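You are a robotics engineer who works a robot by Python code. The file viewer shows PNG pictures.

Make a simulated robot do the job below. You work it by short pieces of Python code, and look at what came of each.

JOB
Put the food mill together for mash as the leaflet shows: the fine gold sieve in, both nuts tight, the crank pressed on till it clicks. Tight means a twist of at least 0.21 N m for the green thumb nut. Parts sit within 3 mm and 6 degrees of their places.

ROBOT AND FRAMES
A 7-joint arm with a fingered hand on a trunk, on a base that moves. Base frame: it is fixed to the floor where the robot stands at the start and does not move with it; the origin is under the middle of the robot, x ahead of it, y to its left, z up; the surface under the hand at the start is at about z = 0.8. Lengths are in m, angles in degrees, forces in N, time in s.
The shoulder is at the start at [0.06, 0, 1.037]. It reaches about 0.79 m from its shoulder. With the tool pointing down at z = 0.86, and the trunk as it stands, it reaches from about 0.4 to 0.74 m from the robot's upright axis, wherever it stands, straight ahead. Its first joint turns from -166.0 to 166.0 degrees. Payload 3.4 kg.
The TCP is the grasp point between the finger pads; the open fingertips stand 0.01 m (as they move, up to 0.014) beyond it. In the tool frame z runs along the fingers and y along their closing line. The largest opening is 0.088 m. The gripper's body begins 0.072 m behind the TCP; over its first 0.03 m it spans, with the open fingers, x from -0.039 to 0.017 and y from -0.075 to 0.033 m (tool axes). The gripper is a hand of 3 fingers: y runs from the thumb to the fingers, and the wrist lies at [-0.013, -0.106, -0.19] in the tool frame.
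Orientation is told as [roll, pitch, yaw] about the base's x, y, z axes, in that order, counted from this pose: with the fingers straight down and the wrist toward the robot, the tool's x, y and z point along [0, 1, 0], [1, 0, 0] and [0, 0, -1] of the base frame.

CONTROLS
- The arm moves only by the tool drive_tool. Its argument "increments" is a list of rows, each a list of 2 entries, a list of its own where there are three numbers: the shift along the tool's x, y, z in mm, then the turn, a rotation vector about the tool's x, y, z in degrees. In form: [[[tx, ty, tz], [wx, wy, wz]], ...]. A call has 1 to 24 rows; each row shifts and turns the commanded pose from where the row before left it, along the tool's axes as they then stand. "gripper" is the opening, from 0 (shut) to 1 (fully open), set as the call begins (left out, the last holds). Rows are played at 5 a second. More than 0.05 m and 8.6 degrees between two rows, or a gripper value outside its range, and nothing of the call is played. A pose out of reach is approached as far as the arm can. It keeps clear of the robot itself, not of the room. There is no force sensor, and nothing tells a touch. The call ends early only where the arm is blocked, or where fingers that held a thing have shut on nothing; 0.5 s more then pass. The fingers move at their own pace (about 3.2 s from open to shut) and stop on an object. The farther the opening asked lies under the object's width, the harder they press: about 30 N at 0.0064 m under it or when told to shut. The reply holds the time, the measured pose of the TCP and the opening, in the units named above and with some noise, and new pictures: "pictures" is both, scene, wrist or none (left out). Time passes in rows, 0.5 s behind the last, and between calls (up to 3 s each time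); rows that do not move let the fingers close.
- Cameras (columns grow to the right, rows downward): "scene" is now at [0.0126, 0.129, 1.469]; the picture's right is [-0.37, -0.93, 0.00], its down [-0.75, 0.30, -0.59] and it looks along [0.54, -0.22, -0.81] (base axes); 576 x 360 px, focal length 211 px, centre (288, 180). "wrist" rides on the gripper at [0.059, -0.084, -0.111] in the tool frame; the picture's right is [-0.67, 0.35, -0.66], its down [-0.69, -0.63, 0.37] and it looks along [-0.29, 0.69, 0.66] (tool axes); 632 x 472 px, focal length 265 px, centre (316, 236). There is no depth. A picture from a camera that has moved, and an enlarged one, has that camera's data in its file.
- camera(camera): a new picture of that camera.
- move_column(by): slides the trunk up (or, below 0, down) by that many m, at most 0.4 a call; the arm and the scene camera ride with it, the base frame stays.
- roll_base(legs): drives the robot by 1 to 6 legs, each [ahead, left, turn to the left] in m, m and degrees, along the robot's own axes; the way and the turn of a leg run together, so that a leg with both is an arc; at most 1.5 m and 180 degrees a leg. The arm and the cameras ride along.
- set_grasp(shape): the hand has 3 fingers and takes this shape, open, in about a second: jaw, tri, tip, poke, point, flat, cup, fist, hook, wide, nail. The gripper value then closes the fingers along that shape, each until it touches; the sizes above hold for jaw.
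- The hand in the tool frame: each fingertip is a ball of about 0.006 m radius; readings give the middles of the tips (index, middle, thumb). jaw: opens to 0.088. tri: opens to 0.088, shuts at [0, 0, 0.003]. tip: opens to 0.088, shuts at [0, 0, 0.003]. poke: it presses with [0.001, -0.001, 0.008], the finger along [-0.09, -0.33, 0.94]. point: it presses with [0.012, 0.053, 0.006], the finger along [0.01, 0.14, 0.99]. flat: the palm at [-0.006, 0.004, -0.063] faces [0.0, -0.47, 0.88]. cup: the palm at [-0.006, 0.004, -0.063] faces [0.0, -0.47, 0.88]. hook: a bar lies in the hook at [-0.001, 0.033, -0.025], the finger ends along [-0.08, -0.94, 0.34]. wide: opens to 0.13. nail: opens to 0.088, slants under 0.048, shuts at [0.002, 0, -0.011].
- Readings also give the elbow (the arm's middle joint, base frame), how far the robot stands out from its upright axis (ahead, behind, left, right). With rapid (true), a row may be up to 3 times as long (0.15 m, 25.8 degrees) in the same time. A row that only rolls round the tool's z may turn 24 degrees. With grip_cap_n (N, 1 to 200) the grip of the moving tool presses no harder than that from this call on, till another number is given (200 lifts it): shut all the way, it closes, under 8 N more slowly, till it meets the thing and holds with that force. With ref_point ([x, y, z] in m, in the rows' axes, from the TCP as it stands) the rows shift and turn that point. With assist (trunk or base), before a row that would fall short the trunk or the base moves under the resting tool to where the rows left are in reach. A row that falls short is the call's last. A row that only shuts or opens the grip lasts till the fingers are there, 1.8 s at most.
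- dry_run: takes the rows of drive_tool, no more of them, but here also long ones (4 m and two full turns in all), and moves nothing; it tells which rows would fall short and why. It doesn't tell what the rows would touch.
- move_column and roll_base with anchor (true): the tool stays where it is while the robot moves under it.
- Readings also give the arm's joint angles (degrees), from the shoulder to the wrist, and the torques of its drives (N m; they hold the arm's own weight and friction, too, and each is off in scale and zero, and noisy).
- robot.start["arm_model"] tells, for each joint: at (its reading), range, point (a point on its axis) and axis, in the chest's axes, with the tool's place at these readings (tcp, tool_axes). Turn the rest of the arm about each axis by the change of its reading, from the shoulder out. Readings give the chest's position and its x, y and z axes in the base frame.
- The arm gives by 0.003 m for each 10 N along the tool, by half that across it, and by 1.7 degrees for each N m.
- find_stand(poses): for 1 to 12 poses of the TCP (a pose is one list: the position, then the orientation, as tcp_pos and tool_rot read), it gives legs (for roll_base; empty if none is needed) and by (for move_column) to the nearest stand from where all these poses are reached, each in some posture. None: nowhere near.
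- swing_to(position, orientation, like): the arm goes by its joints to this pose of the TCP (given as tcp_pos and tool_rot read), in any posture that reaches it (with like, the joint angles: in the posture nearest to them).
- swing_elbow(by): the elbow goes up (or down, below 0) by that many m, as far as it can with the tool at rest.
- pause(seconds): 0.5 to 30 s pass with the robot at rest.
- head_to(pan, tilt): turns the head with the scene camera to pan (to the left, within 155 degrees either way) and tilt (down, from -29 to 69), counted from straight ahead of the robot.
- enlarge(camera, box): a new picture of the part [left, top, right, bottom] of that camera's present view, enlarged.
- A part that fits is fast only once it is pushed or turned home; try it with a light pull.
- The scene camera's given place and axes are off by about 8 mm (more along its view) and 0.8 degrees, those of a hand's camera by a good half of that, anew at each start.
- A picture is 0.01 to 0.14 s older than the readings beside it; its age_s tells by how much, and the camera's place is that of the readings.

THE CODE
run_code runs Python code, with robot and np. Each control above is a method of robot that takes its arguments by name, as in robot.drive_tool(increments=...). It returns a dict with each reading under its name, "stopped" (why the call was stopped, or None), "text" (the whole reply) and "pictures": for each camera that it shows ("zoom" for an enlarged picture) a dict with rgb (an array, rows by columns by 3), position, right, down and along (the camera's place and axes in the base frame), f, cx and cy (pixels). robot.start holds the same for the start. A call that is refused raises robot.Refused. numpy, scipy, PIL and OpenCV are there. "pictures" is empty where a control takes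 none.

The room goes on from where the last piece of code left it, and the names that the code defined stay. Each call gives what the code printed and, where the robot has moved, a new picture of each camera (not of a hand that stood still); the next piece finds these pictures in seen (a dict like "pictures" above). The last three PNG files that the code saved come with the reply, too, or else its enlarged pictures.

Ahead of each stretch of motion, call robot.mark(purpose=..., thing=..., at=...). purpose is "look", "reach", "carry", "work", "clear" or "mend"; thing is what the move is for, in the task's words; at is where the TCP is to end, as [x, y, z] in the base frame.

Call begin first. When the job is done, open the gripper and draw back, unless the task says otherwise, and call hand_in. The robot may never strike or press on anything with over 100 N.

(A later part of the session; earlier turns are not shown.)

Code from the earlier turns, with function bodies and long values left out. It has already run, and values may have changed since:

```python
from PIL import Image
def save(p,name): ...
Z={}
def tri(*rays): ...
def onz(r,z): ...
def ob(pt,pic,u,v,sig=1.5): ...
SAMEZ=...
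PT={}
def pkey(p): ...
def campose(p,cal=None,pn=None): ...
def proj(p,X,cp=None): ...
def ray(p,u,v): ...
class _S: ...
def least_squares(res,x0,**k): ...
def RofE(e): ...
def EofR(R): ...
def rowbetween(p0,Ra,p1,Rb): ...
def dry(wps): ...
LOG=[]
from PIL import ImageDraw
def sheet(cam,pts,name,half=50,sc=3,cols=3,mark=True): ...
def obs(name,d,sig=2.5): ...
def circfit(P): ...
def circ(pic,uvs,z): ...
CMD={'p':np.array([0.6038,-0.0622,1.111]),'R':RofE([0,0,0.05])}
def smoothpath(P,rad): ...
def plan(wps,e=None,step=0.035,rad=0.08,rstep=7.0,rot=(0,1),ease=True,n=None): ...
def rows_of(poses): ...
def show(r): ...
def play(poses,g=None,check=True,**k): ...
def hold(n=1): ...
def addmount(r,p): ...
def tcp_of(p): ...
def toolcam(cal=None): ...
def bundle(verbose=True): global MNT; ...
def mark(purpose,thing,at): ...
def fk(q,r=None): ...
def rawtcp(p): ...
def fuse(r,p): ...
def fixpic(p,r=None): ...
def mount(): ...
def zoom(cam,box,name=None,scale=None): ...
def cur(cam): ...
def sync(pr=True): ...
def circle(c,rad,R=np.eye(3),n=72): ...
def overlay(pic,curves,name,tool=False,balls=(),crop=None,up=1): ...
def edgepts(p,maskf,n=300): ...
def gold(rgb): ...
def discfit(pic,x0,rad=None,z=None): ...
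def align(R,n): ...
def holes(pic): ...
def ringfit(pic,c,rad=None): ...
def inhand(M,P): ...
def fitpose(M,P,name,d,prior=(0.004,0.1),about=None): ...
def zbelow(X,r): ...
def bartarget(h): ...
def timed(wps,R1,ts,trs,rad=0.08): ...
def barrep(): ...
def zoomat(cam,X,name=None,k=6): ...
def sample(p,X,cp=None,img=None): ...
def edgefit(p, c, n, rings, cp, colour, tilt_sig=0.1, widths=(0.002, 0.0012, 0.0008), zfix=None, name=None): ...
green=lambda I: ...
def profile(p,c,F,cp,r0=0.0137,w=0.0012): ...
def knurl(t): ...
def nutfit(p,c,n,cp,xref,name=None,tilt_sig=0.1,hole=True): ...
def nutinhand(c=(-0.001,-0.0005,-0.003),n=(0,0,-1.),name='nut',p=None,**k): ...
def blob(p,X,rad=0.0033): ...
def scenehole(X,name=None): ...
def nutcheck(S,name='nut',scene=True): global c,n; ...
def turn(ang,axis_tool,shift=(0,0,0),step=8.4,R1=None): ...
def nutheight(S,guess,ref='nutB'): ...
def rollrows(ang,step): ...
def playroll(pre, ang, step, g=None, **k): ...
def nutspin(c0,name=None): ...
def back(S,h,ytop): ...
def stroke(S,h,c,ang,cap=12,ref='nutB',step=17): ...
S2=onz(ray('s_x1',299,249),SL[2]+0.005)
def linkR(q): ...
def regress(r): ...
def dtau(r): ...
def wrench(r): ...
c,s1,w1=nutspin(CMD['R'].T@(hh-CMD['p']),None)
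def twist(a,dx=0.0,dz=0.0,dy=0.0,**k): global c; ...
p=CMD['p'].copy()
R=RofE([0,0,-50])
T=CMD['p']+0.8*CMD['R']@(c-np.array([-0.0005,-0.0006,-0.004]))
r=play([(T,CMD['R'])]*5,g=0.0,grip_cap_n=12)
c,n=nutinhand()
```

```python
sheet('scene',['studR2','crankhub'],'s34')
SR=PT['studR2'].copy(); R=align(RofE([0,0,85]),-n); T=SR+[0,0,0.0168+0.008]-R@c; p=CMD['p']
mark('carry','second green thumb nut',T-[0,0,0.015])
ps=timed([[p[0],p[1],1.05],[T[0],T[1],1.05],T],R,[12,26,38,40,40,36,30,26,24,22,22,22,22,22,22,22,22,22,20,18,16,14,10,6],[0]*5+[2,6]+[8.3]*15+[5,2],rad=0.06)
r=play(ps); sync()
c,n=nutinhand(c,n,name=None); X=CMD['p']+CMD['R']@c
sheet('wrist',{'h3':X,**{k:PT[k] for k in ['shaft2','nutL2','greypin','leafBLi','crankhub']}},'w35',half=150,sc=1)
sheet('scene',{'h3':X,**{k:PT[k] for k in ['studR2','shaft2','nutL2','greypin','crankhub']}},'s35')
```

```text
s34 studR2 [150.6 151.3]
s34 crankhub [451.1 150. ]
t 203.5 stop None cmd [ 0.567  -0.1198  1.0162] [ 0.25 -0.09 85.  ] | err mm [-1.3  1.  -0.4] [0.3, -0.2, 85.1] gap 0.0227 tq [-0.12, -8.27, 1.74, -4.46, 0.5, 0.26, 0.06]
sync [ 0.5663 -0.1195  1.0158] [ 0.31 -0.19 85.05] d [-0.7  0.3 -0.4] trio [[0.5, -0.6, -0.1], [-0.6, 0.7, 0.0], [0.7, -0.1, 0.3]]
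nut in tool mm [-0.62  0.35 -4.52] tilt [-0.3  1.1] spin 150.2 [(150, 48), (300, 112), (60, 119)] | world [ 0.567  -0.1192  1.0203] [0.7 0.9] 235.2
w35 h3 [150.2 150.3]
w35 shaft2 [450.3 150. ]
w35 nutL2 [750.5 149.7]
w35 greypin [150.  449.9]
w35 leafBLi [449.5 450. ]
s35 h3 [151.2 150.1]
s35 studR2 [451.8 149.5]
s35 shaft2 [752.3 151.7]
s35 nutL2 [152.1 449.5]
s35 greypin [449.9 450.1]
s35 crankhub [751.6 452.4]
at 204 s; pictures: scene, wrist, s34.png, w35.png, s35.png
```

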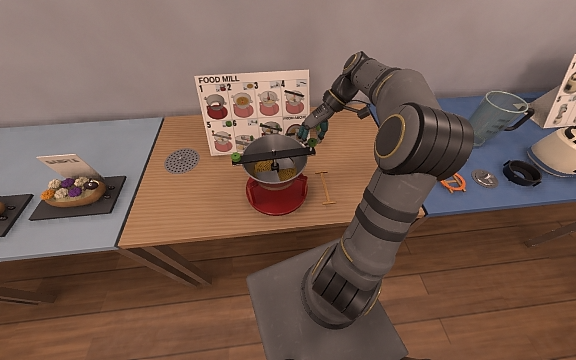

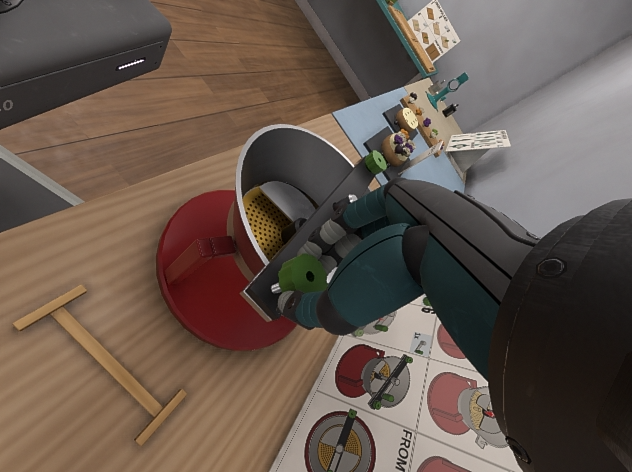

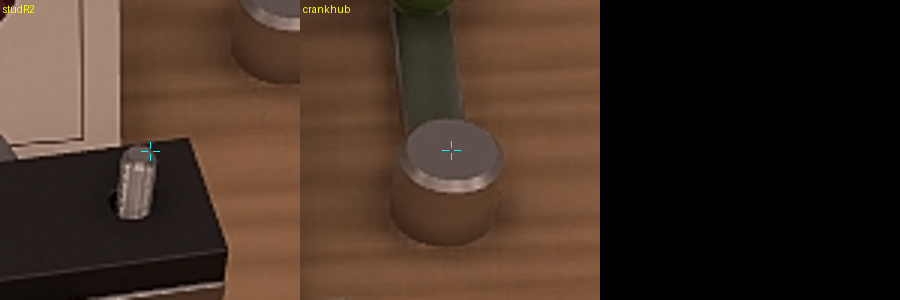

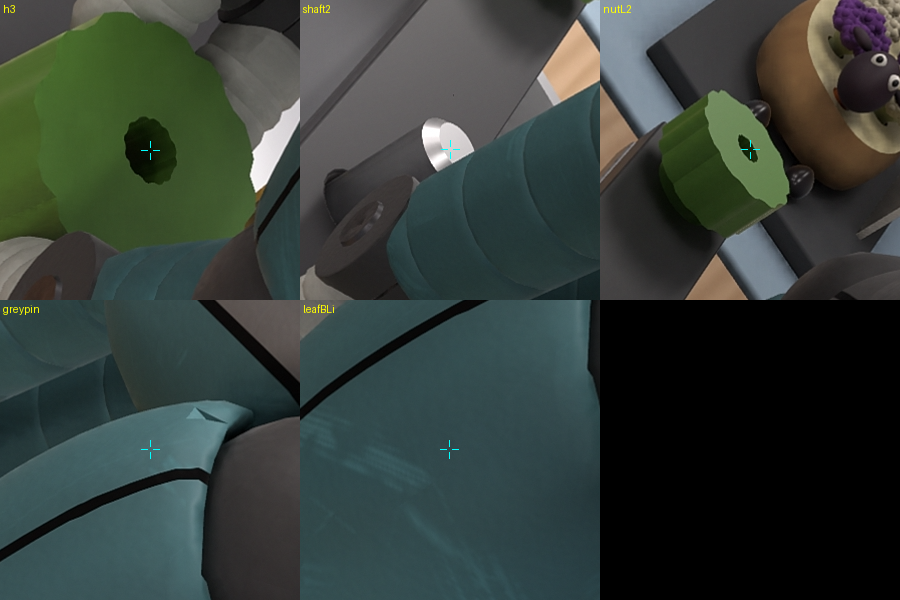

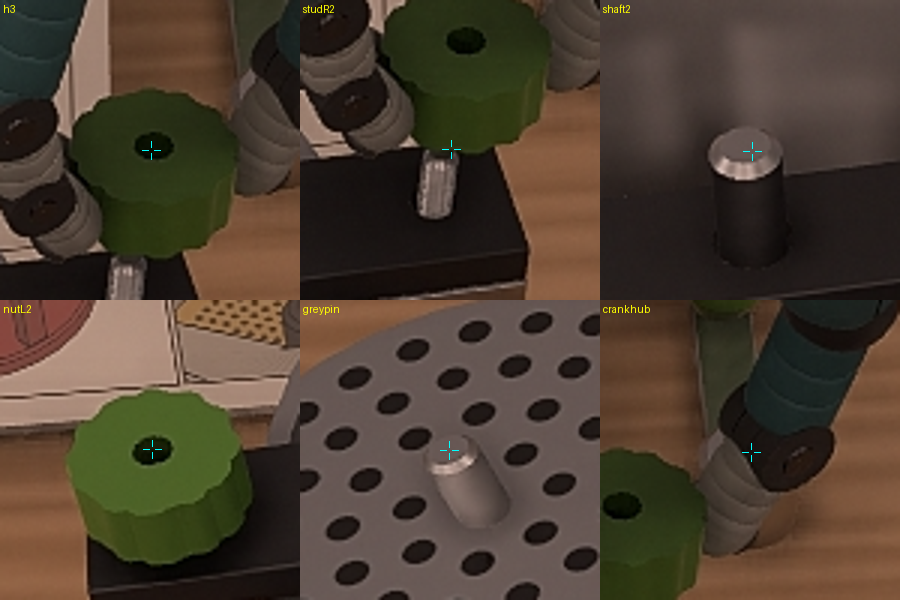

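```python
obs('s34',{'studR2':(139,153),'crankhub':(452,150)},2)
obs('w35',{'h3':(150,151),'shaft2':(457,149,3),'nutL2':(748,148)},1.2)
obs('s35',{'h3':(154,146),'shaft2':(746,146),'nutL2':(152,451),'greypin':(451,450)},2)
bundle(['h3','studR2','shaft2','nutL2']); sync(); SR=PT['studR2'].copy()
print((PT['h3']-SR)*1e3,np.linalg.norm((PT['nutL2']-SR)[:2]), CMD['R'].T@(PT['h3']-CMD['p']))
R=CMD['R']; T=SR+[0,0,0.0015]-R@(c-0.016*n)
r=play([(T+[0,0,0.003],R),(T,R)]); nutcheck(SR,None)
```

```text
cost 39.9 275
{'scene': array([-0.0027,  0.0004,  0.0139,  0.0059, -0.0048, -0.0035]), 'wrist': array([ 0.0018,  0.0032, -0.0059, -0.0027,  0.0046, -0.0032])} [0.0008 0.0009 0.0008 0.0011 0.001  0.0008 0.0004 0.0003 0.0005 0.0009
 0.0007 0.0006]
h3 [ 0.5671 -0.1197  1.0209] [0.0005 0.0005 0.0009]
nutL2 [0.6134 0.1058 1.0008] [0.0004 0.0004 0.0007]
shaft2 [ 0.5912 -0.0058  1.0056] [0.0006 0.0005 0.0009]
studR2 [ 0.5675 -0.1177  0.9959] [0.0006 0.0006 0.0007]
sync [ 0.5667 -0.1195  1.0159] [ 0.31 -0.2  85.05] d [ 0.4 -0.1  0.1] trio [[0.1, -0.6, -0.2], [-1.0, 0.7, -0.1], [0.3, -0.1, 0.2]]
[-0.3407 -2.0496 24.952 ] 0.22813270983500483 [-0.0004 -0.0001 -0.005 ]
t 204.5 stop None cmd [ 0.567  -0.1177  1.0089] [ 0.31 -0.2  85.05] | err mm [-0.9 -0.1  0.5] [0.3, -0.2, 85.1] gap 0.0227 tq [-0.24, -7.47, 1.4, -4.87, 0.34, 0.19, 0.05]
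sync [ 0.5667 -0.1181  1.0089] [ 0.33 -0.18 85.02] d [-0.3 -0.4  0.1] trio [[0.2, -0.3, -0.4], [-0.6, 0.3, 0.5], [1.0, -0.1, 0.3]]
nut in tool mm [-0.66  0.31 -4.53] tilt [-0.3  1.1] spin 150.2 [(150, 50), (60, 106), (300, 115)] | world [ 0.5674 -0.1178  1.0135] [0.7 0.9] 235.2
  wrist: top-stud mm [-0.1 -0.2 17.6] tips [[0.0046, 0.0165, 0.0033], [-0.009, 0.0153, 0.0026], [-0.0008, -0.0179, 0.0013]]
  scene [ 0.7 -0.4 17.6] tri [ 0.1 -0.2 17.8]
at 204 s; pictures: scene, wrist, sc.png
```

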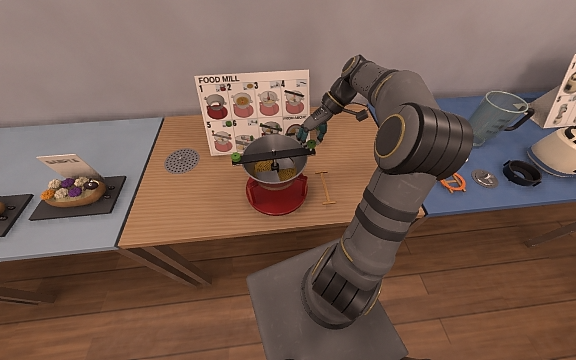

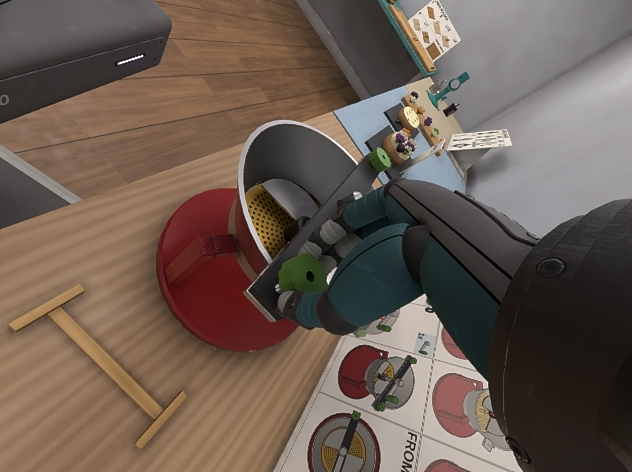

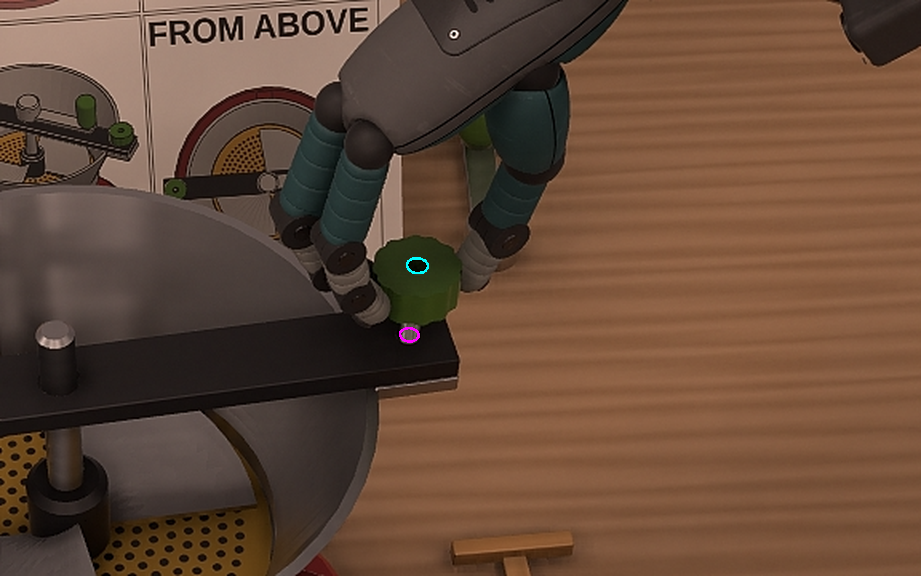

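```python
R=CMD['R']; p=CMD['p']+[0.0001,0.0004,0]
r=play([(p-[0,0,h],R) for h in (0.001,0.0025,0.004,0.0055)]); wrench(r); nutcheck(SR,None)
```

```text
t 205.7 stop None cmd [ 0.5668 -0.1177  1.0034] [ 0.33 -0.18 85.02] | err mm [ 1.2  1.1 -0.4] [0.3, -0.2, 85.1] gap 0.0227 tq [0.09, -7.51, 1.34, -4.36, 0.34, 0.17, -0.02]
  wrench by the tool (tool axes) F [-0.2  0.1  1.1] Mz 0.01 +- 0.056
sync [ 0.5668 -0.1175  1.0028] [ 0.32 -0.26 85.06] d [ 0.1  0.2 -0.6] trio [[-0.3, -0.3, 0.9], [1.2, 0.9, 0.2], [0.5, -0.4, -0.2]]
nut in tool mm [-0.62  0.23 -4.63] tilt [-0.3  1.1] spin 150.1 [(150, 53), (60, 111), (300, 118)] | world [ 0.5675 -0.1173  1.0074] [0.7 0.8] 235.2
  wrist: top-stud mm [ 0.   0.3 11.5] tips [[0.0046, 0.0165, 0.0033], [-0.009, 0.0153, 0.0026], [-0.0008, -0.0179, 0.0013]]
  scene [ 0.6  0.1 11.5] tri [ 0.1  0.2 11.8]
at 206 s; pictures: scene, wrist, sc.png
```

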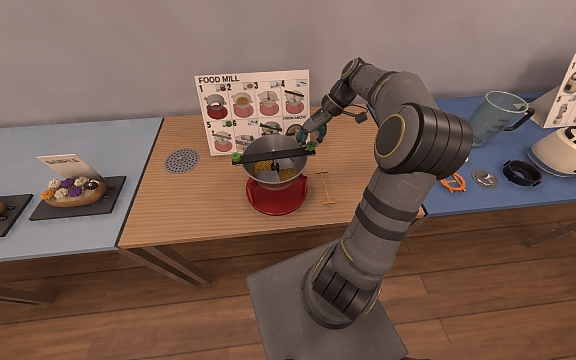

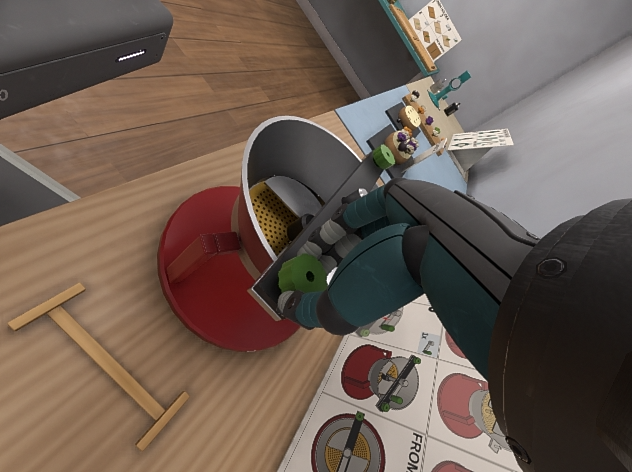

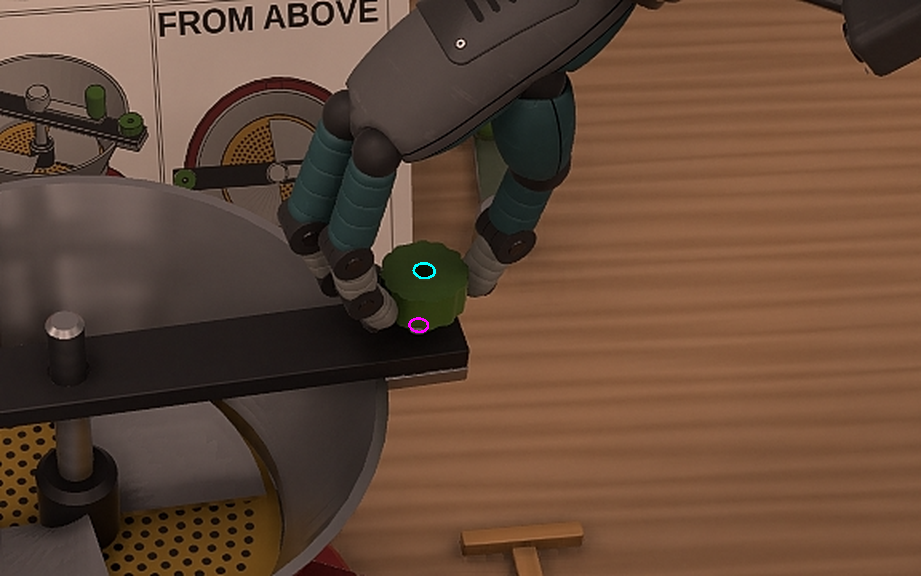

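```python
for sg in (1,-1):
    print(robot.dry_run(increments=[[[0,0,0],[0,0,sg*12.]]]*24)['text'][:150])
REF=np.array([-0.0005,-0.0003,0.0])
mark('work','second green thumb nut',SR+[0,0,0.001])
p=CMD['p'].copy(); R=CMD['R']
r=playroll([(p-[0,0,0.002],R),(p-[0,0,0.0038],R),(p-[0,0,0.0044],R)],225,14); wrench(r); nutcheck(SR); print(r['text'])
```

```text
every row is in reach
fingertips at the last pose, as now bent (base frame): [[0.549, -0.116, 1.0], [0.557, -0.104, 1.0], [0.584, -0.125, 1.001]]
would fall short: row 8, 9, 10, 11, 12, 13, 14, 15, 16, 17, 18, 19, 20, 21, 22, 23, 24 (row 8: joint 6, 7 at its end (1 is at the shoulder); short by 
t 210.4 stop None cmd [ 0.5674 -0.1184  0.9984] [  -0.41   -0.04 -139.94] | err mm [-1.  -0.4  0.8] [-0.1, -0.4, -140.0] gap 0.0219 tq [1.0, 8.49, -4.88, -2.23, -0.26, -0.28, 0.11]
  wrench by the tool (tool axes) F [ 1.9 -0.1  1.1] Mz 0.103 +- 0.06
sync [ 0.5674 -0.1183  0.9998] [  -0.09   -0.25 -139.97] d [0.  0.1 1.4] trio [[1.1, 0.6, 0.5], [-1.0, -0.5, -0.6], [-0.1, -0.4, 0.4]]
nut in tool mm [-1.02 -0.46 -4.7 ] tilt [-0.1  0.3] spin 152.0 [(152, 35), (62, 80), (302, 100)] | world [ 0.5672 -0.1172  1.0045] [-0. -0.] 12.1
  wrist: top-stud mm [-0.3  0.5  8.6] tips [[0.0056, 0.0163, 0.0034], [-0.009, 0.0153, 0.0026], [-0.001, -0.0184, 0.0019]]
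  scene [-0.4  0.1  8.6] tri [-0.4  0.3  8.6]
time: 210.4
tcp_pos: [0.5664, -0.1188, 0.9992]
tool_rot: [-0.1, -0.4, -140.0]
finger_gap: 0.0219
shape: jaw
fingertips: [[0.0056, 0.0163, 0.0034], [-0.009, 0.0153, 0.0026], [-0.001, -0.0184, 0.0019]]
joint angles: [133.4, -65.9, 85.9, 85.9, 28.8, 99.7, 93.5]
joint torques: [1.0, 8.49, -4.88, -2.23, -0.26, -0.28, 0.11]
elbow: [0.3894, 0.1415, 1.1445]
joints allow a turn about the tool's z of: [50.0, -310.0]
trunk travel left (down, up): [-0.511, 0.079]
robot x, y, heading: [0.1446, -0.0075, -0.1]
stands out: [0.56, 0.268, 0.247, 0.247]
chest position: [0.1414, -0.0091, 1.0376]
chest axes: [[1.0, 0.0001, 0.0003], [-0.0001, 1.0, -0.0009], [-0.0003, 0.0009, 1.0]]
head pan, tilt: [-22.0, 54.2]
at 210 s; pictures: scene, wrist, nut.png, sc.png
```

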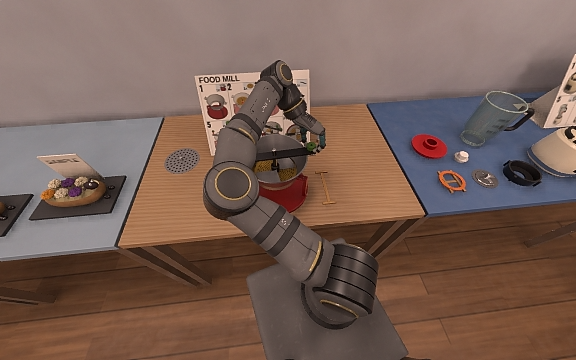

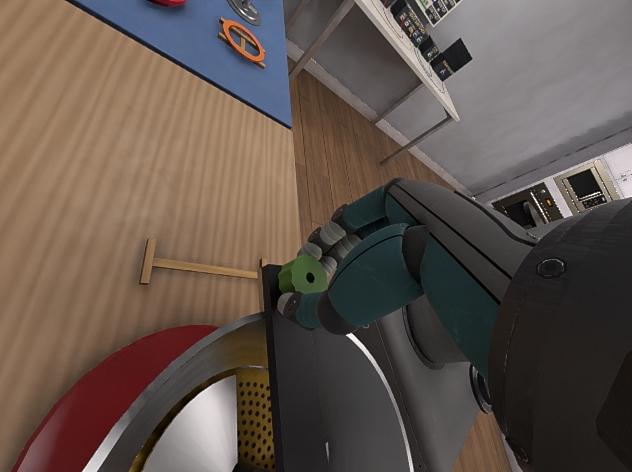

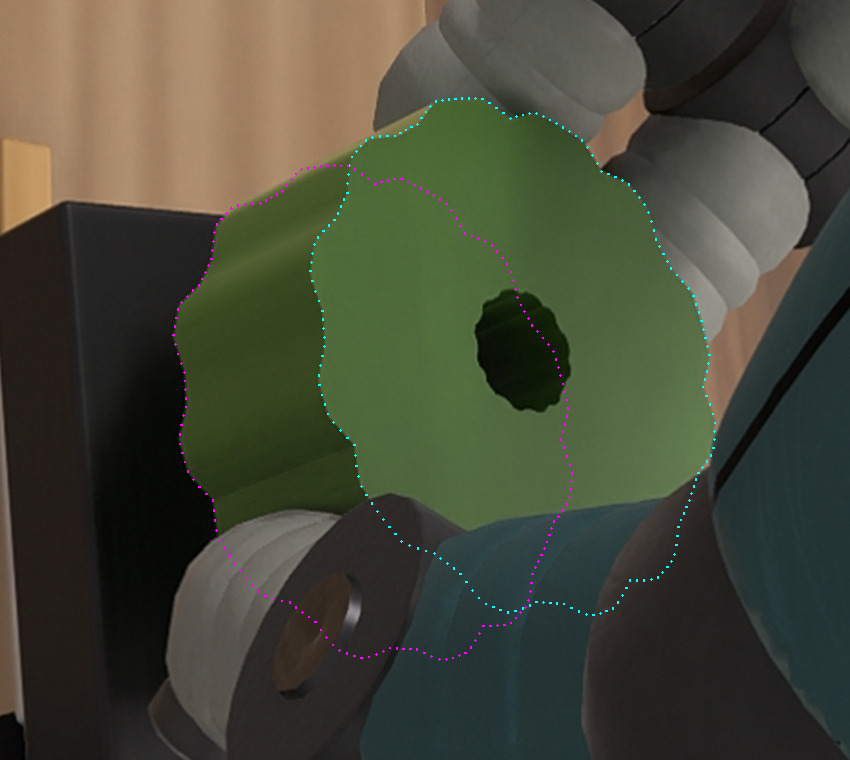

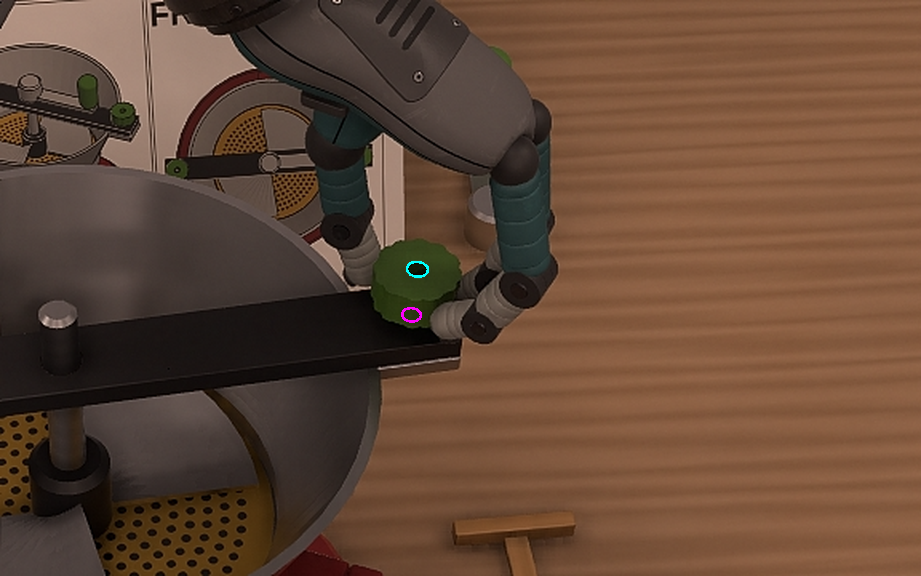

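```python
h=nutheight(SR,0.0086,'nutL2'); TOT=0; wprev=12.1; CMD['p'][2]-=0.0012
def back(S,h,ytop,depth=0.0035):
    y0=EofR(CMD['R'])[2]; R=RofE([0,0,y0]); T=S+[0,0,h-depth]-R@REF
    playroll(hold(2)+[(T,R)],-(ytop-y0),17,g=0.45); sync(False)
    return nutspin(CMD['R'].T@(S+[0,0,h]-CMD['p']))
def stroke(S,h,c,ang,cap=12,step=17.6,depth=0.003):
    d=CMD['R']@(c-(REF+[0,0,-depth])); assert np.linalg.norm(d)<0.004,d
    T=CMD['p']+0.7*d; R=CMD['R']
    r=playroll([(T,R)]*4+[(T-[0,0,0.0007],R)],ang,step,g=0.12,grip_cap_n=cap); sync(False); wrench(r); print('  ',r['joint angles'],r['elbow'])
    return nutspin(REF+[0,0,-depth],'nut')
for i in range(2):
    c,s0,w0=back(SR,h,155); print('  ',LOG[-1]['joint angles'],LOG[-1]['elbow'])
    c,s1,w1=stroke(SR,h,c,EofR(CMD['R'])[2]+142); h=nutheight(SR,h-0.0008,'nutL2')
    TOT+=(wprev-w1)%360; wprev=w1; slip=(s1-s0+180)%360-180; print('slip',slip,'total',TOT)
    if abs(slip)>7: break
```

```text
height over stud tip mm 17.86 side 0.09 ref [-2.3 22.3]
t 216.2 stop None cmd [ 0.567  -0.118   1.0103] [  0.   0. 155.] | err mm [-0.3  0.2  0. ] [-0.5, 0.1, 154.8] gap 0.0399 tq [-0.19, -9.66, 1.94, -4.34, 0.05, 0.55, -0.02]
  nut in tool [  60.3  -75.7 -126.9] spin 351.7 [(352, 0), (110, 0), (202, 0)] world spin 146.5 z 1.1362
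   [38.2, 38.7, 34.8, 67.4, -8.2, 114.6, -159.1] [0.3579, -0.1064, 1.2238]
Traceback (most recent call last):
  File "code94", line 14, in <module>
    c,s1,w1=stroke(SR,h,c,EofR(CMD['R'])[2]+142); h=nutheight(SR,h-0.0008,'nutL2')
            ~~~~~~^^^^^^^^^^^^^^^^^^^^^^^^^^^^^^
  File "code94", line 8, in stroke
    d=CMD['R']@(c-(REF+[0,0,-depth])); assert np.linalg.norm(d)<0.004,d
                                              ^^^^^^^^^^^^^^^^^^^^^^^
AssertionError: [ 0.0415 -0.088   0.1235]
at 216 s; pictures: scene, wrist, 831_zoom.png, 833_zoom.png, 838_zoom.png
```

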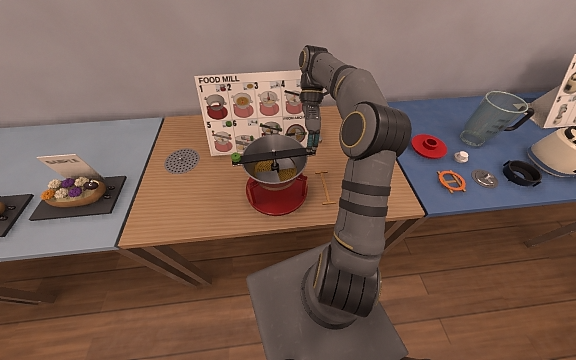

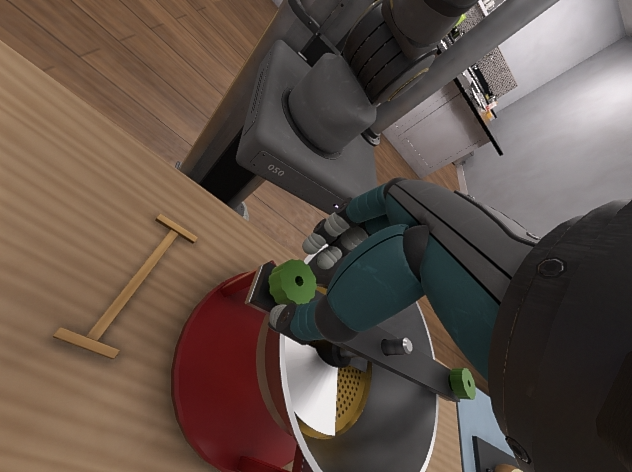

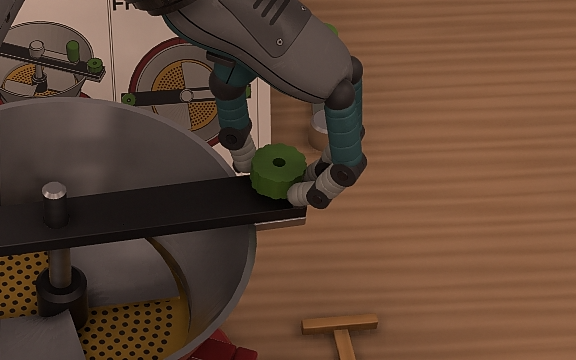

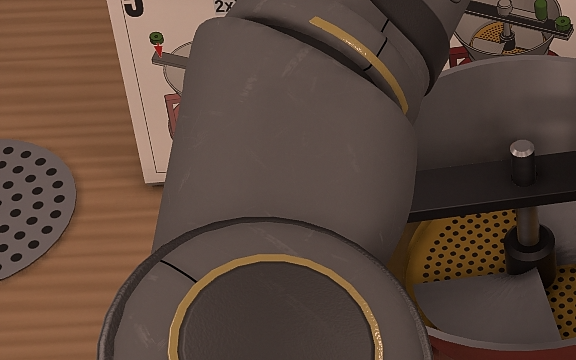

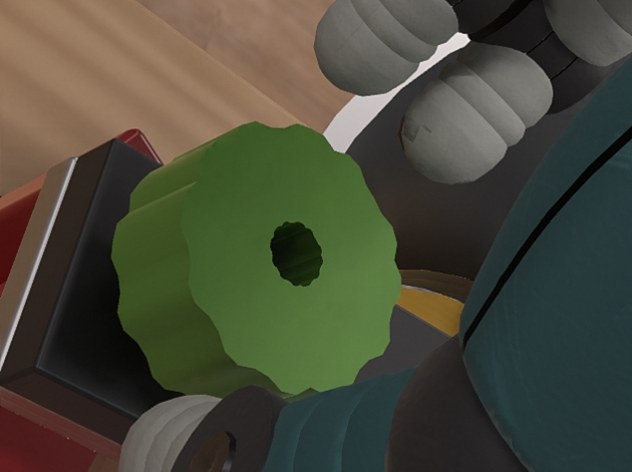

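```python
h=0.0086; TOT=0; wprev=12.1
c,s0,w0=nutspin(CMD['R'].T@(SR+[0,0,h]-CMD['p']))
R=RofE([0,0,152]); T=CMD['p']+CMD['R']@c-R@(REF+[0,0,-0.003])
r=play([((T+CMD['p'])/2,RofE([0,0,153.5])),(T,R)]); sync(False)
c,s0,w0=nutspin(CMD['R'].T@(SR+[0,0,h]-CMD['p']))
def after():
    global TOT,wprev,h
    TOT+=(wprev-w1)%360; wprev=w1; h=0.0086-TOT/360e3; slip=(s1-s0+180)%360-180
    hh=scenehole(SR+[0,0,h])[0]; print('slip',round(slip,1),'total',round(TOT,1),'scene offset',np.round((hh-SR)[:2]*1e3,2))
    return abs(slip)<7 and np.linalg.norm((hh-SR)[:2])<0.002
c,s1,w1=stroke(SR,h,c,EofR(CMD['R'])[2]+145)
if after():
    c,s0,w0=back(SR,h,151); print('  ',LOG[-1]['joint angles'],LOG[-1]['elbow'])
    c,s1,w1=stroke(SR,h,c,EofR(CMD['R'])[2]+145); after()
```

```text
nut in tool [-1.   0.8  6.2] spin 217.3 [(217, 85), (307, 233), (97, 236)] world spin 12.1 z 1.0034
t 217.1 stop None cmd [ 0.5669 -0.1177  1.0004] [  0.   0. 152.] | err mm [-0.2  0.6  1.2] [0.3, -0.2, 152.3] gap 0.0399 tq [0.62, -9.7, 1.5, -3.99, 0.19, 0.4, 0.03]
  nut in tool [-0.7  0.3 -2.5] spin 219.8 [(220, 83), (310, 227), (100, 231)] world spin 12.0 z 1.0037
t 223.1 stop None cmd [ 0.5673 -0.1182  1.0002] [   0.02   -0.42 -145.  ] | err mm [-0.4  0.7  0.2] [-0.1, -0.7, -145.2] gap 0.0205 tq [0.06, 7.97, -4.4, -2.41, -0.1, 0.54, 0.01]
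  wrench by the tool (tool axes) F [-1.8 -0.8  0.6] Mz 0.116 +- 0.059
   [135.6, -63.9, 88.9, 83.3, 27.1, 102.4, 99.7] [0.3927, 0.1304, 1.1538]
  nut in tool [-0.5  0.1 -3.3] spin 221.8 [(222, 29), (312, 75), (102, 85)] world spin 76.6 z 1.0039
slip 2.1 total 295.5 scene offset [-0.45  0.17]
t 229.3 stop None cmd [ 0.567  -0.118   1.0002] [  0.   0. 151.] | err mm [-0.8  1.7 -1.7] [-0.6, 0.3, 151.2] gap 0.0402 tq [-0.24, -9.6, 1.61, -4.51, 0.06, 0.58, -0.03]
  nut in tool [-0.7 -1.6 -3.4] spin 285.5 [(286, 110), (136, 213), (76, 234)] world spin 76.7 z 1.0029
   [36.8, 37.2, 30.0, 70.2, -4.4, 111.4, -158.2] [0.3558, -0.1047, 1.2295]
t 235.9 stop None cmd [ 0.567  -0.1176  0.999 ] [   0.02    0.58 -145.  ] | err mm [1.2 0.2 0.8] [-0.1, 0.2, -145.0] gap 0.0214 tq [0.31, 8.89, -5.91, -2.68, -0.82, 0.28, 0.02]
  wrench by the tool (tool axes) F [-0.4  0.9 -3.3] Mz 0.016 +- 0.059
   [135.3, -60.5, 91.7, 84.1, 24.7, 100.5, 101.8] [0.3899, 0.1234, 1.1646]
  nut in tool [-0.8  0.2 -3.3] spin 288.0 [(288, 44), (138, 92), (48, 110)] world spin 143.0 z 1.0031
slip 2.4 total 589.1 scene offset [-0.38  0.2 ]
at 236 s; pictures: scene, wrist, nut.png
```

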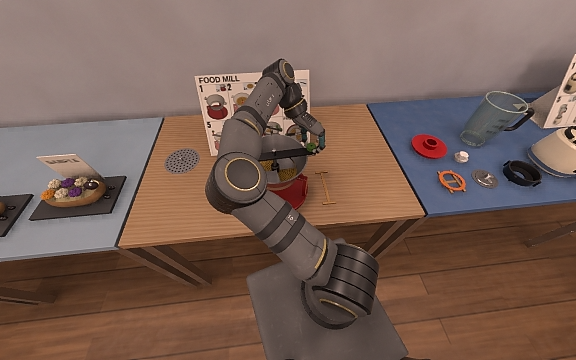

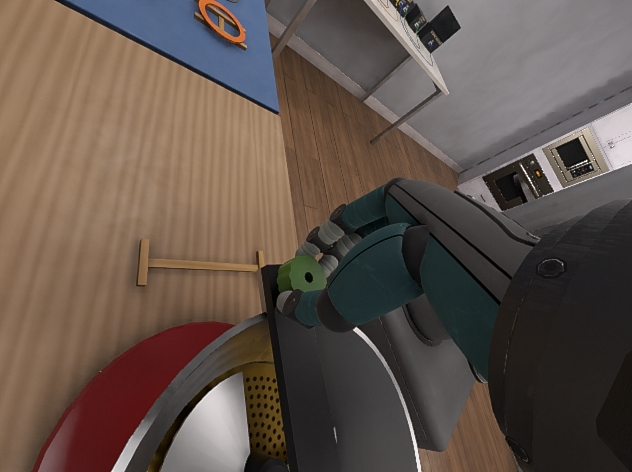

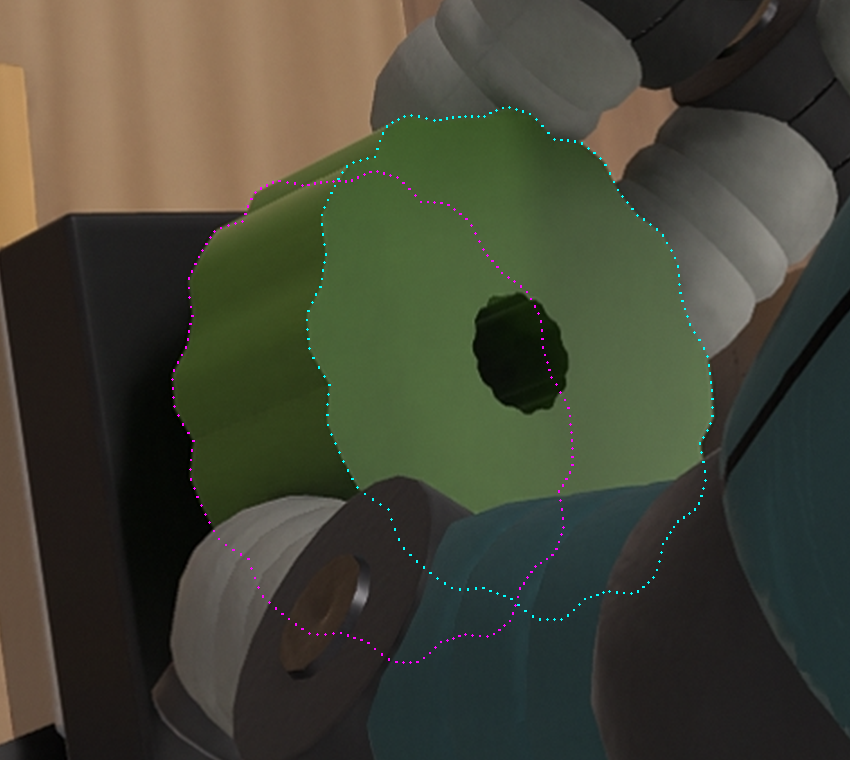

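```python
c,s0,w0=back(SR,h,151)
c,s1,w1=stroke(SR,h,c,EofR(CMD['R'])[2]+145)
if after():
    c,s0,w0=back(SR,h,151,0.0042)
    c,s1,w1=stroke(SR,h,c,215,depth=0.0037,step=15); after(); print(LOG[-1]['fingertips'])
```

```text
t 242.3 stop None cmd [ 0.567  -0.118   0.9994] [  0.   0. 151.] | err mm [-2.  -1.6 -0.2] [0.0, 0.0, 150.7] gap 0.0386 tq [-0.07, -10.07, 1.22, -4.4, 0.09, 0.46, 0.05]
  nut in tool [-2.3  0.3 -3.1] spin 352.2 [(352, 266), (142, 349), (202, 364)] world spin 142.9 z 1.0019
t 247.7 stop None cmd [ 0.5672 -0.1184  0.9981] [   0.01   -0.02 -145.  ] | err mm [-0.6  0.1  0.9] [0.1, -0.2, -144.8] gap 0.0179 tq [0.6, 7.72, -4.8, -2.68, -0.59, 0.56, 0.06]
  wrench by the tool (tool axes) F [-1.2  0.8 -0.9] Mz 0.122 +- 0.059
   [135.4, -57.7, 94.7, 84.1, 21.4, 99.4, 104.2] [0.3831, 0.1209, 1.174]
  nut in tool [-1.1 -0.8 -2.9] spin 352.0 [(352, 48), (142, 146), (292, 151)] world spin 207.2 z 1.0021
slip -0.1 total 884.9 scene offset [-0.47  0.13]
t 253.9 stop None cmd [ 0.567  -0.118   0.9978] [  0.   0. 151.] | err mm [-0.9 -0.9  0.1] [-0.4, 0.2, 151.1] gap 0.0392 tq [-0.04, -9.9, 1.19, -4.68, 0.05, 0.58, -0.03]
  nut in tool [-0.8 -0.2 -3.7] spin 56.2 [(56, 155), (146, 231), (266, 280)] world spin 207.3 z 1.0017
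t 259.4 stop None cmd [ 0.5677 -0.1187  0.9973] [  0.4    0.05 -63.93] | err mm [ 0.1  1.5 -0.5] [0.3, -0.1, -64.0] gap 0.0201 tq [0.95, 0.82, -2.27, -4.07, -0.3, 0.38, -0.01]
  wrench by the tool (tool axes) F [-2.4 -1.5 -0.6] Mz 0.116 +- 0.062
   [90.0, -24.8, 75.5, 121.4, -7.3, 41.5, 58.0] [0.2345, 0.089, 1.2768]
  nut in tool [-0.6 -0.3 -4.2] spin 54.9 [(55, 18), (145, 61), (295, 79)] world spin 350.9 z 1.0012
slip -1.3 total 1101.2 scene offset [-0.42  0.22]
[[0.0064, 0.0156, 0.0043], [-0.0092, 0.0148, 0.0032], [0.0003, -0.0179, 0.0018]]
at 259 s; pictures: scene, wrist, nut.png
```

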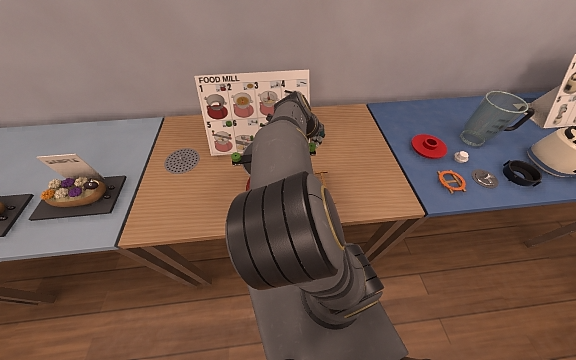

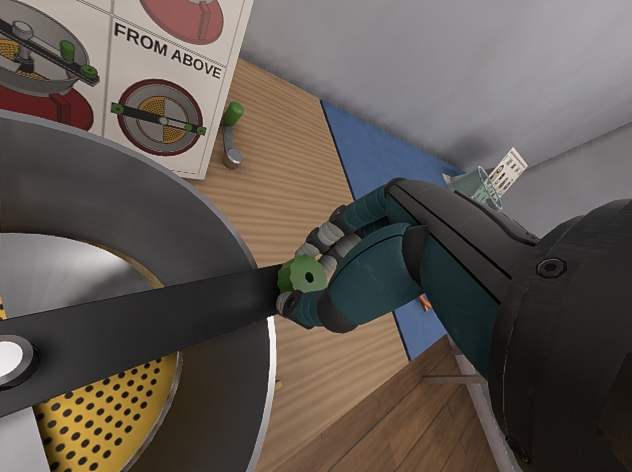

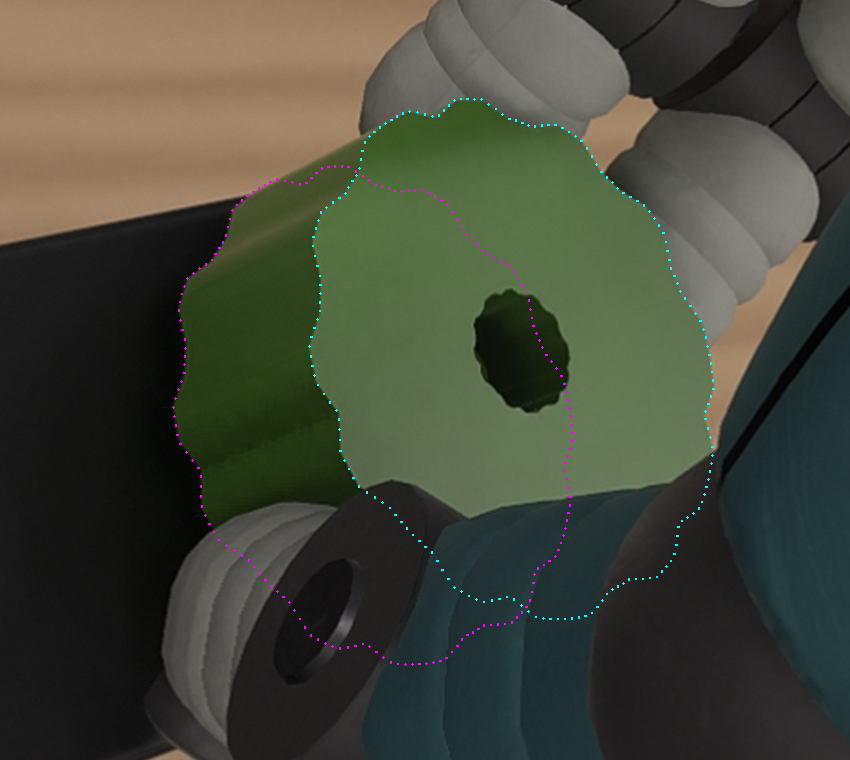

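```python
def holeview(keys,name):
    S=Image.new('RGB',(900,300*((len(keys)+2)//3))); d=ImageDraw.Draw(S)
    for i,k in enumerate(keys):
        p=Z[k]; cp=toolcam(); c_,n_,s_,_=nutfit(p,np.array([-0.0005,-0.0005,-0.0035]),np.array([0,0,-1.]),cp,np.array([0,1.,0]),tilt_sig=0.01,hole=False)
        v=c_-cp[0]; el=np.degrees(np.arctan2(v[2],np.hypot(v[0],v[1]))); v[2]=0; v/=np.linalg.norm(v); w=np.cross([0,0,1],v); g=np.linspace(-.00375,.00375,300)
        I=sample(p,c_+g[None,:,None]*v+g[:,None,None]*w,cp); S.paste(Image.fromarray((255*np.clip(I/90,0,1)**0.6).astype(np.uint8)),((i%3)*300,(i//3)*300))
        d.text(((i%3)*300+3,(i//3)*300+3),k+' t=%s el=%.1f'%(LOG[int(k[3:])-1]['time'],el),fill=(255,0,0))
    S.save(name+'.png')
T2K={LOG[int(k[3:])-1]['time']:k for k in Z if k.startswith('w_n') and k[3:].isdigit()}
holeview([T2K[t] for t in (139.1,145.4,150.9,162.0,165.9,259.4)],'a')
```

```text
at 259 s; pictures: a.png
```

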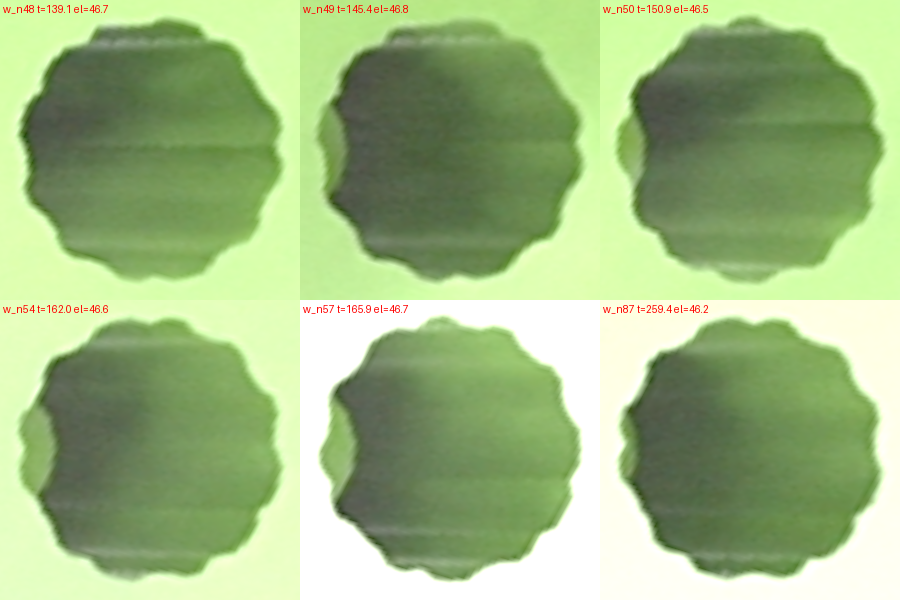

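```python
s0=s1; r=playroll([],81,15); sync(False); wrench(r); c,s1,w1=nutspin(c); assert after()
REF=np.array([0.0009,-0.0004,0.0])
c,s0,w0=back(SR,h,151,0.0042); wrench(LOG[-1])
c,s1,w1=stroke(SR,h,c,55,depth=0.0037,step=12); after(); print(LOG[-1]['fingertips'])
holeview([T2K[150.9],T2K[162.0],'w_n'+str(len(LOG))],'a')
```

```text
t 261.5 stop None cmd [ 0.5672 -0.1171  0.997 ] [   0.09    0.27 -145.01] | err mm [ 0.5 -1.7 -0.7] [0.1, 0.1, -145.1] gap 0.0193 tq [-0.09, 7.57, -3.85, -3.33, 0.0, 0.55, 0.02]
  wrench by the tool (tool axes) F [-1.7 -1.3  0.2] Mz 0.144 +- 0.058
  nut in tool [-1.2 -0.2 -4.2] spin 56.0 [(56, 26), (146, 67), (176, 91)] world spin 270.9 z 1.0004
slip 1.1 total 1181.2 scene offset [-0.37  0.19]
t 268.1 stop None cmd [ 0.5675 -0.1167  0.997 ] [  0.   0. 151.] | err mm [-0.2 -0.1  0.4] [-0.1, 0.0, 151.2] gap 0.039 tq [0.1, -10.55, 0.93, -4.17, 0.17, 0.42, 0.05]
  nut in tool [ 0.7 -0.3 -3.2] spin 119.6 [(120, 72), (270, 162), (330, 181)] world spin 270.8 z 1.0007
  wrench by the tool (tool axes) F [-0.4  0.3  0.6] Mz 0.081 +- 0.05
t 271.8 stop None cmd [ 0.5686 -0.1173  0.9965] [-0.12 -0.12 96.18] | err mm [-0.2  0.8  0.5] [-0.2, -0.1, 96.0] gap 0.0213 tq [-0.21, -9.32, 1.01, -3.87, 0.47, 0.68, 0.07]
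  wrench by the tool (tool axes) F [1.2 1.8 0.2] Mz 0.044 +- 0.054
   [38.1, 24.9, 12.5, 85.5, 25.7, 91.0, -126.1] [0.3148, -0.0916, 1.2606]
  nut in tool [ 1.  -0.2 -4.1] spin 121.9 [(122, 51), (332, 98), (272, 128)] world spin 217.9 z 1.0008
slip 2.3 total 1234.2 scene offset [-0.2   0.21]
[[0.005, 0.0175, 0.004], [-0.0094, 0.0154, 0.003], [0.0006, -0.0178, 0.0022]]
at 272 s; pictures: scene, wrist, nut.png, a.png
```

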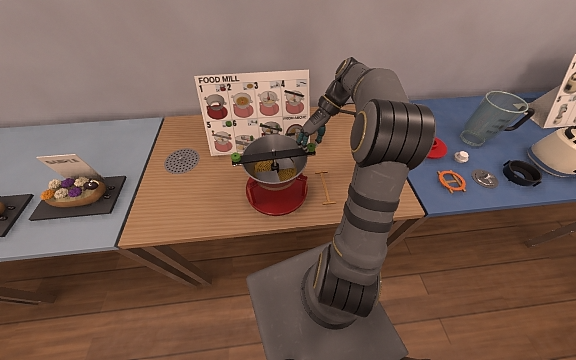

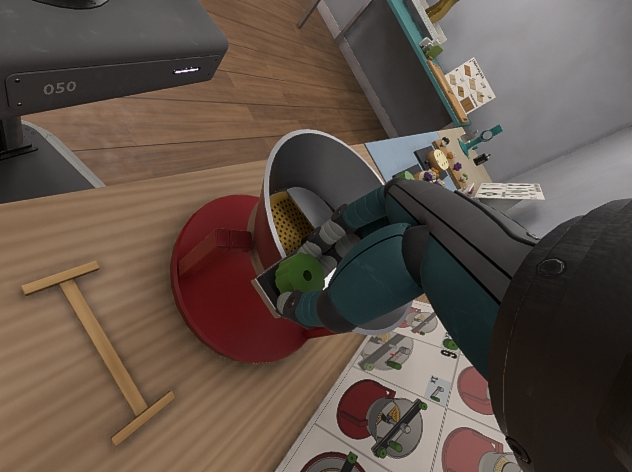

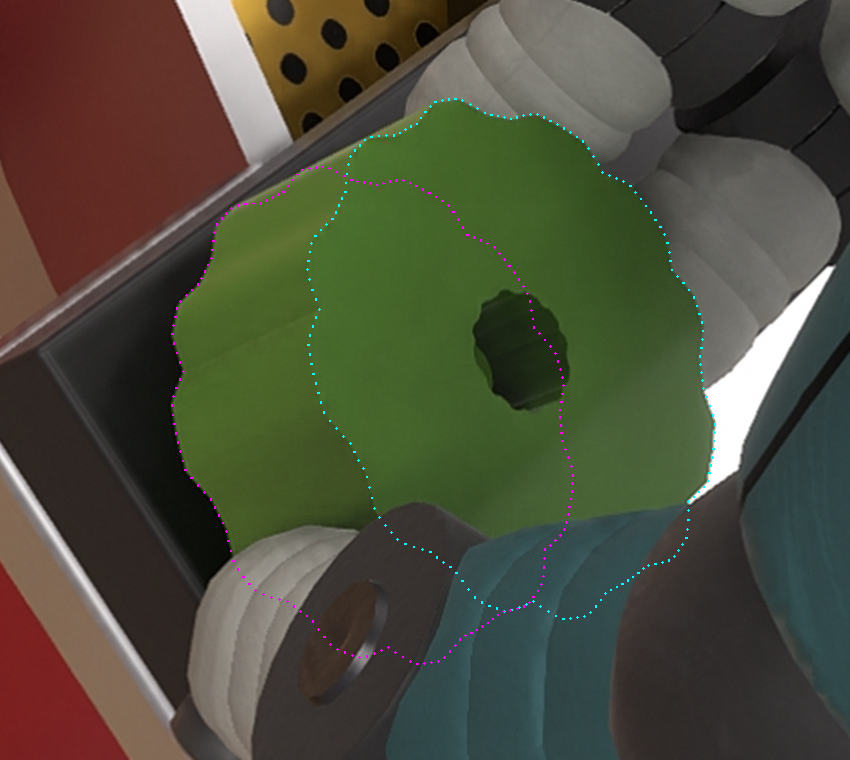

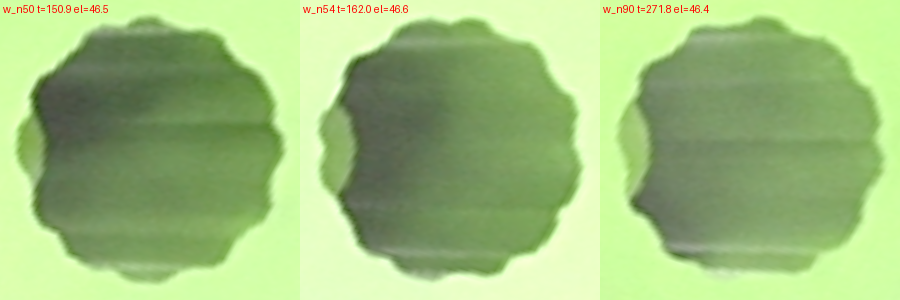

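```python
def step(a,**k):
    global c,s1,w1
    r=playroll([],a,7,**k); sync(False); w=wrench(r); print('  ',r['fingertips']); sp=s1; c,s1,w1=nutspin(c,'nut'); d=(s1-sp+180)%360-180; print('   slip',round(d,1)); return d,w
for a in (22,12,12,12):
    d,w=step(a)
    if d>2.5: break
```

```text
t 273.3 stop None cmd [ 0.5686 -0.1173  0.9966] [-0.12 -0.15 73.97] | err mm [-0.6  0.3 -0. ] [-0.1, 0.0, 74.3] gap 0.0217 tq [0.0, -8.1, 0.51, -3.75, 0.53, 0.65, 0.17]
  wrench by the tool (tool axes) F [2.1 1.1 0.3] Mz 0.171 +- 0.056
   [[0.006, 0.0157, 0.0026], [-0.009, 0.0148, 0.0025], [-0.0007, -0.0168, 0.0019]]
  nut in tool [ 0.5  0.  -4.5] spin 126.9 [(127, 64), (277, 128), (337, 131)] world spin 201.2 z 1.0009
   slip 5.0
at 273 s; pictures: scene, wrist, nut.png
```

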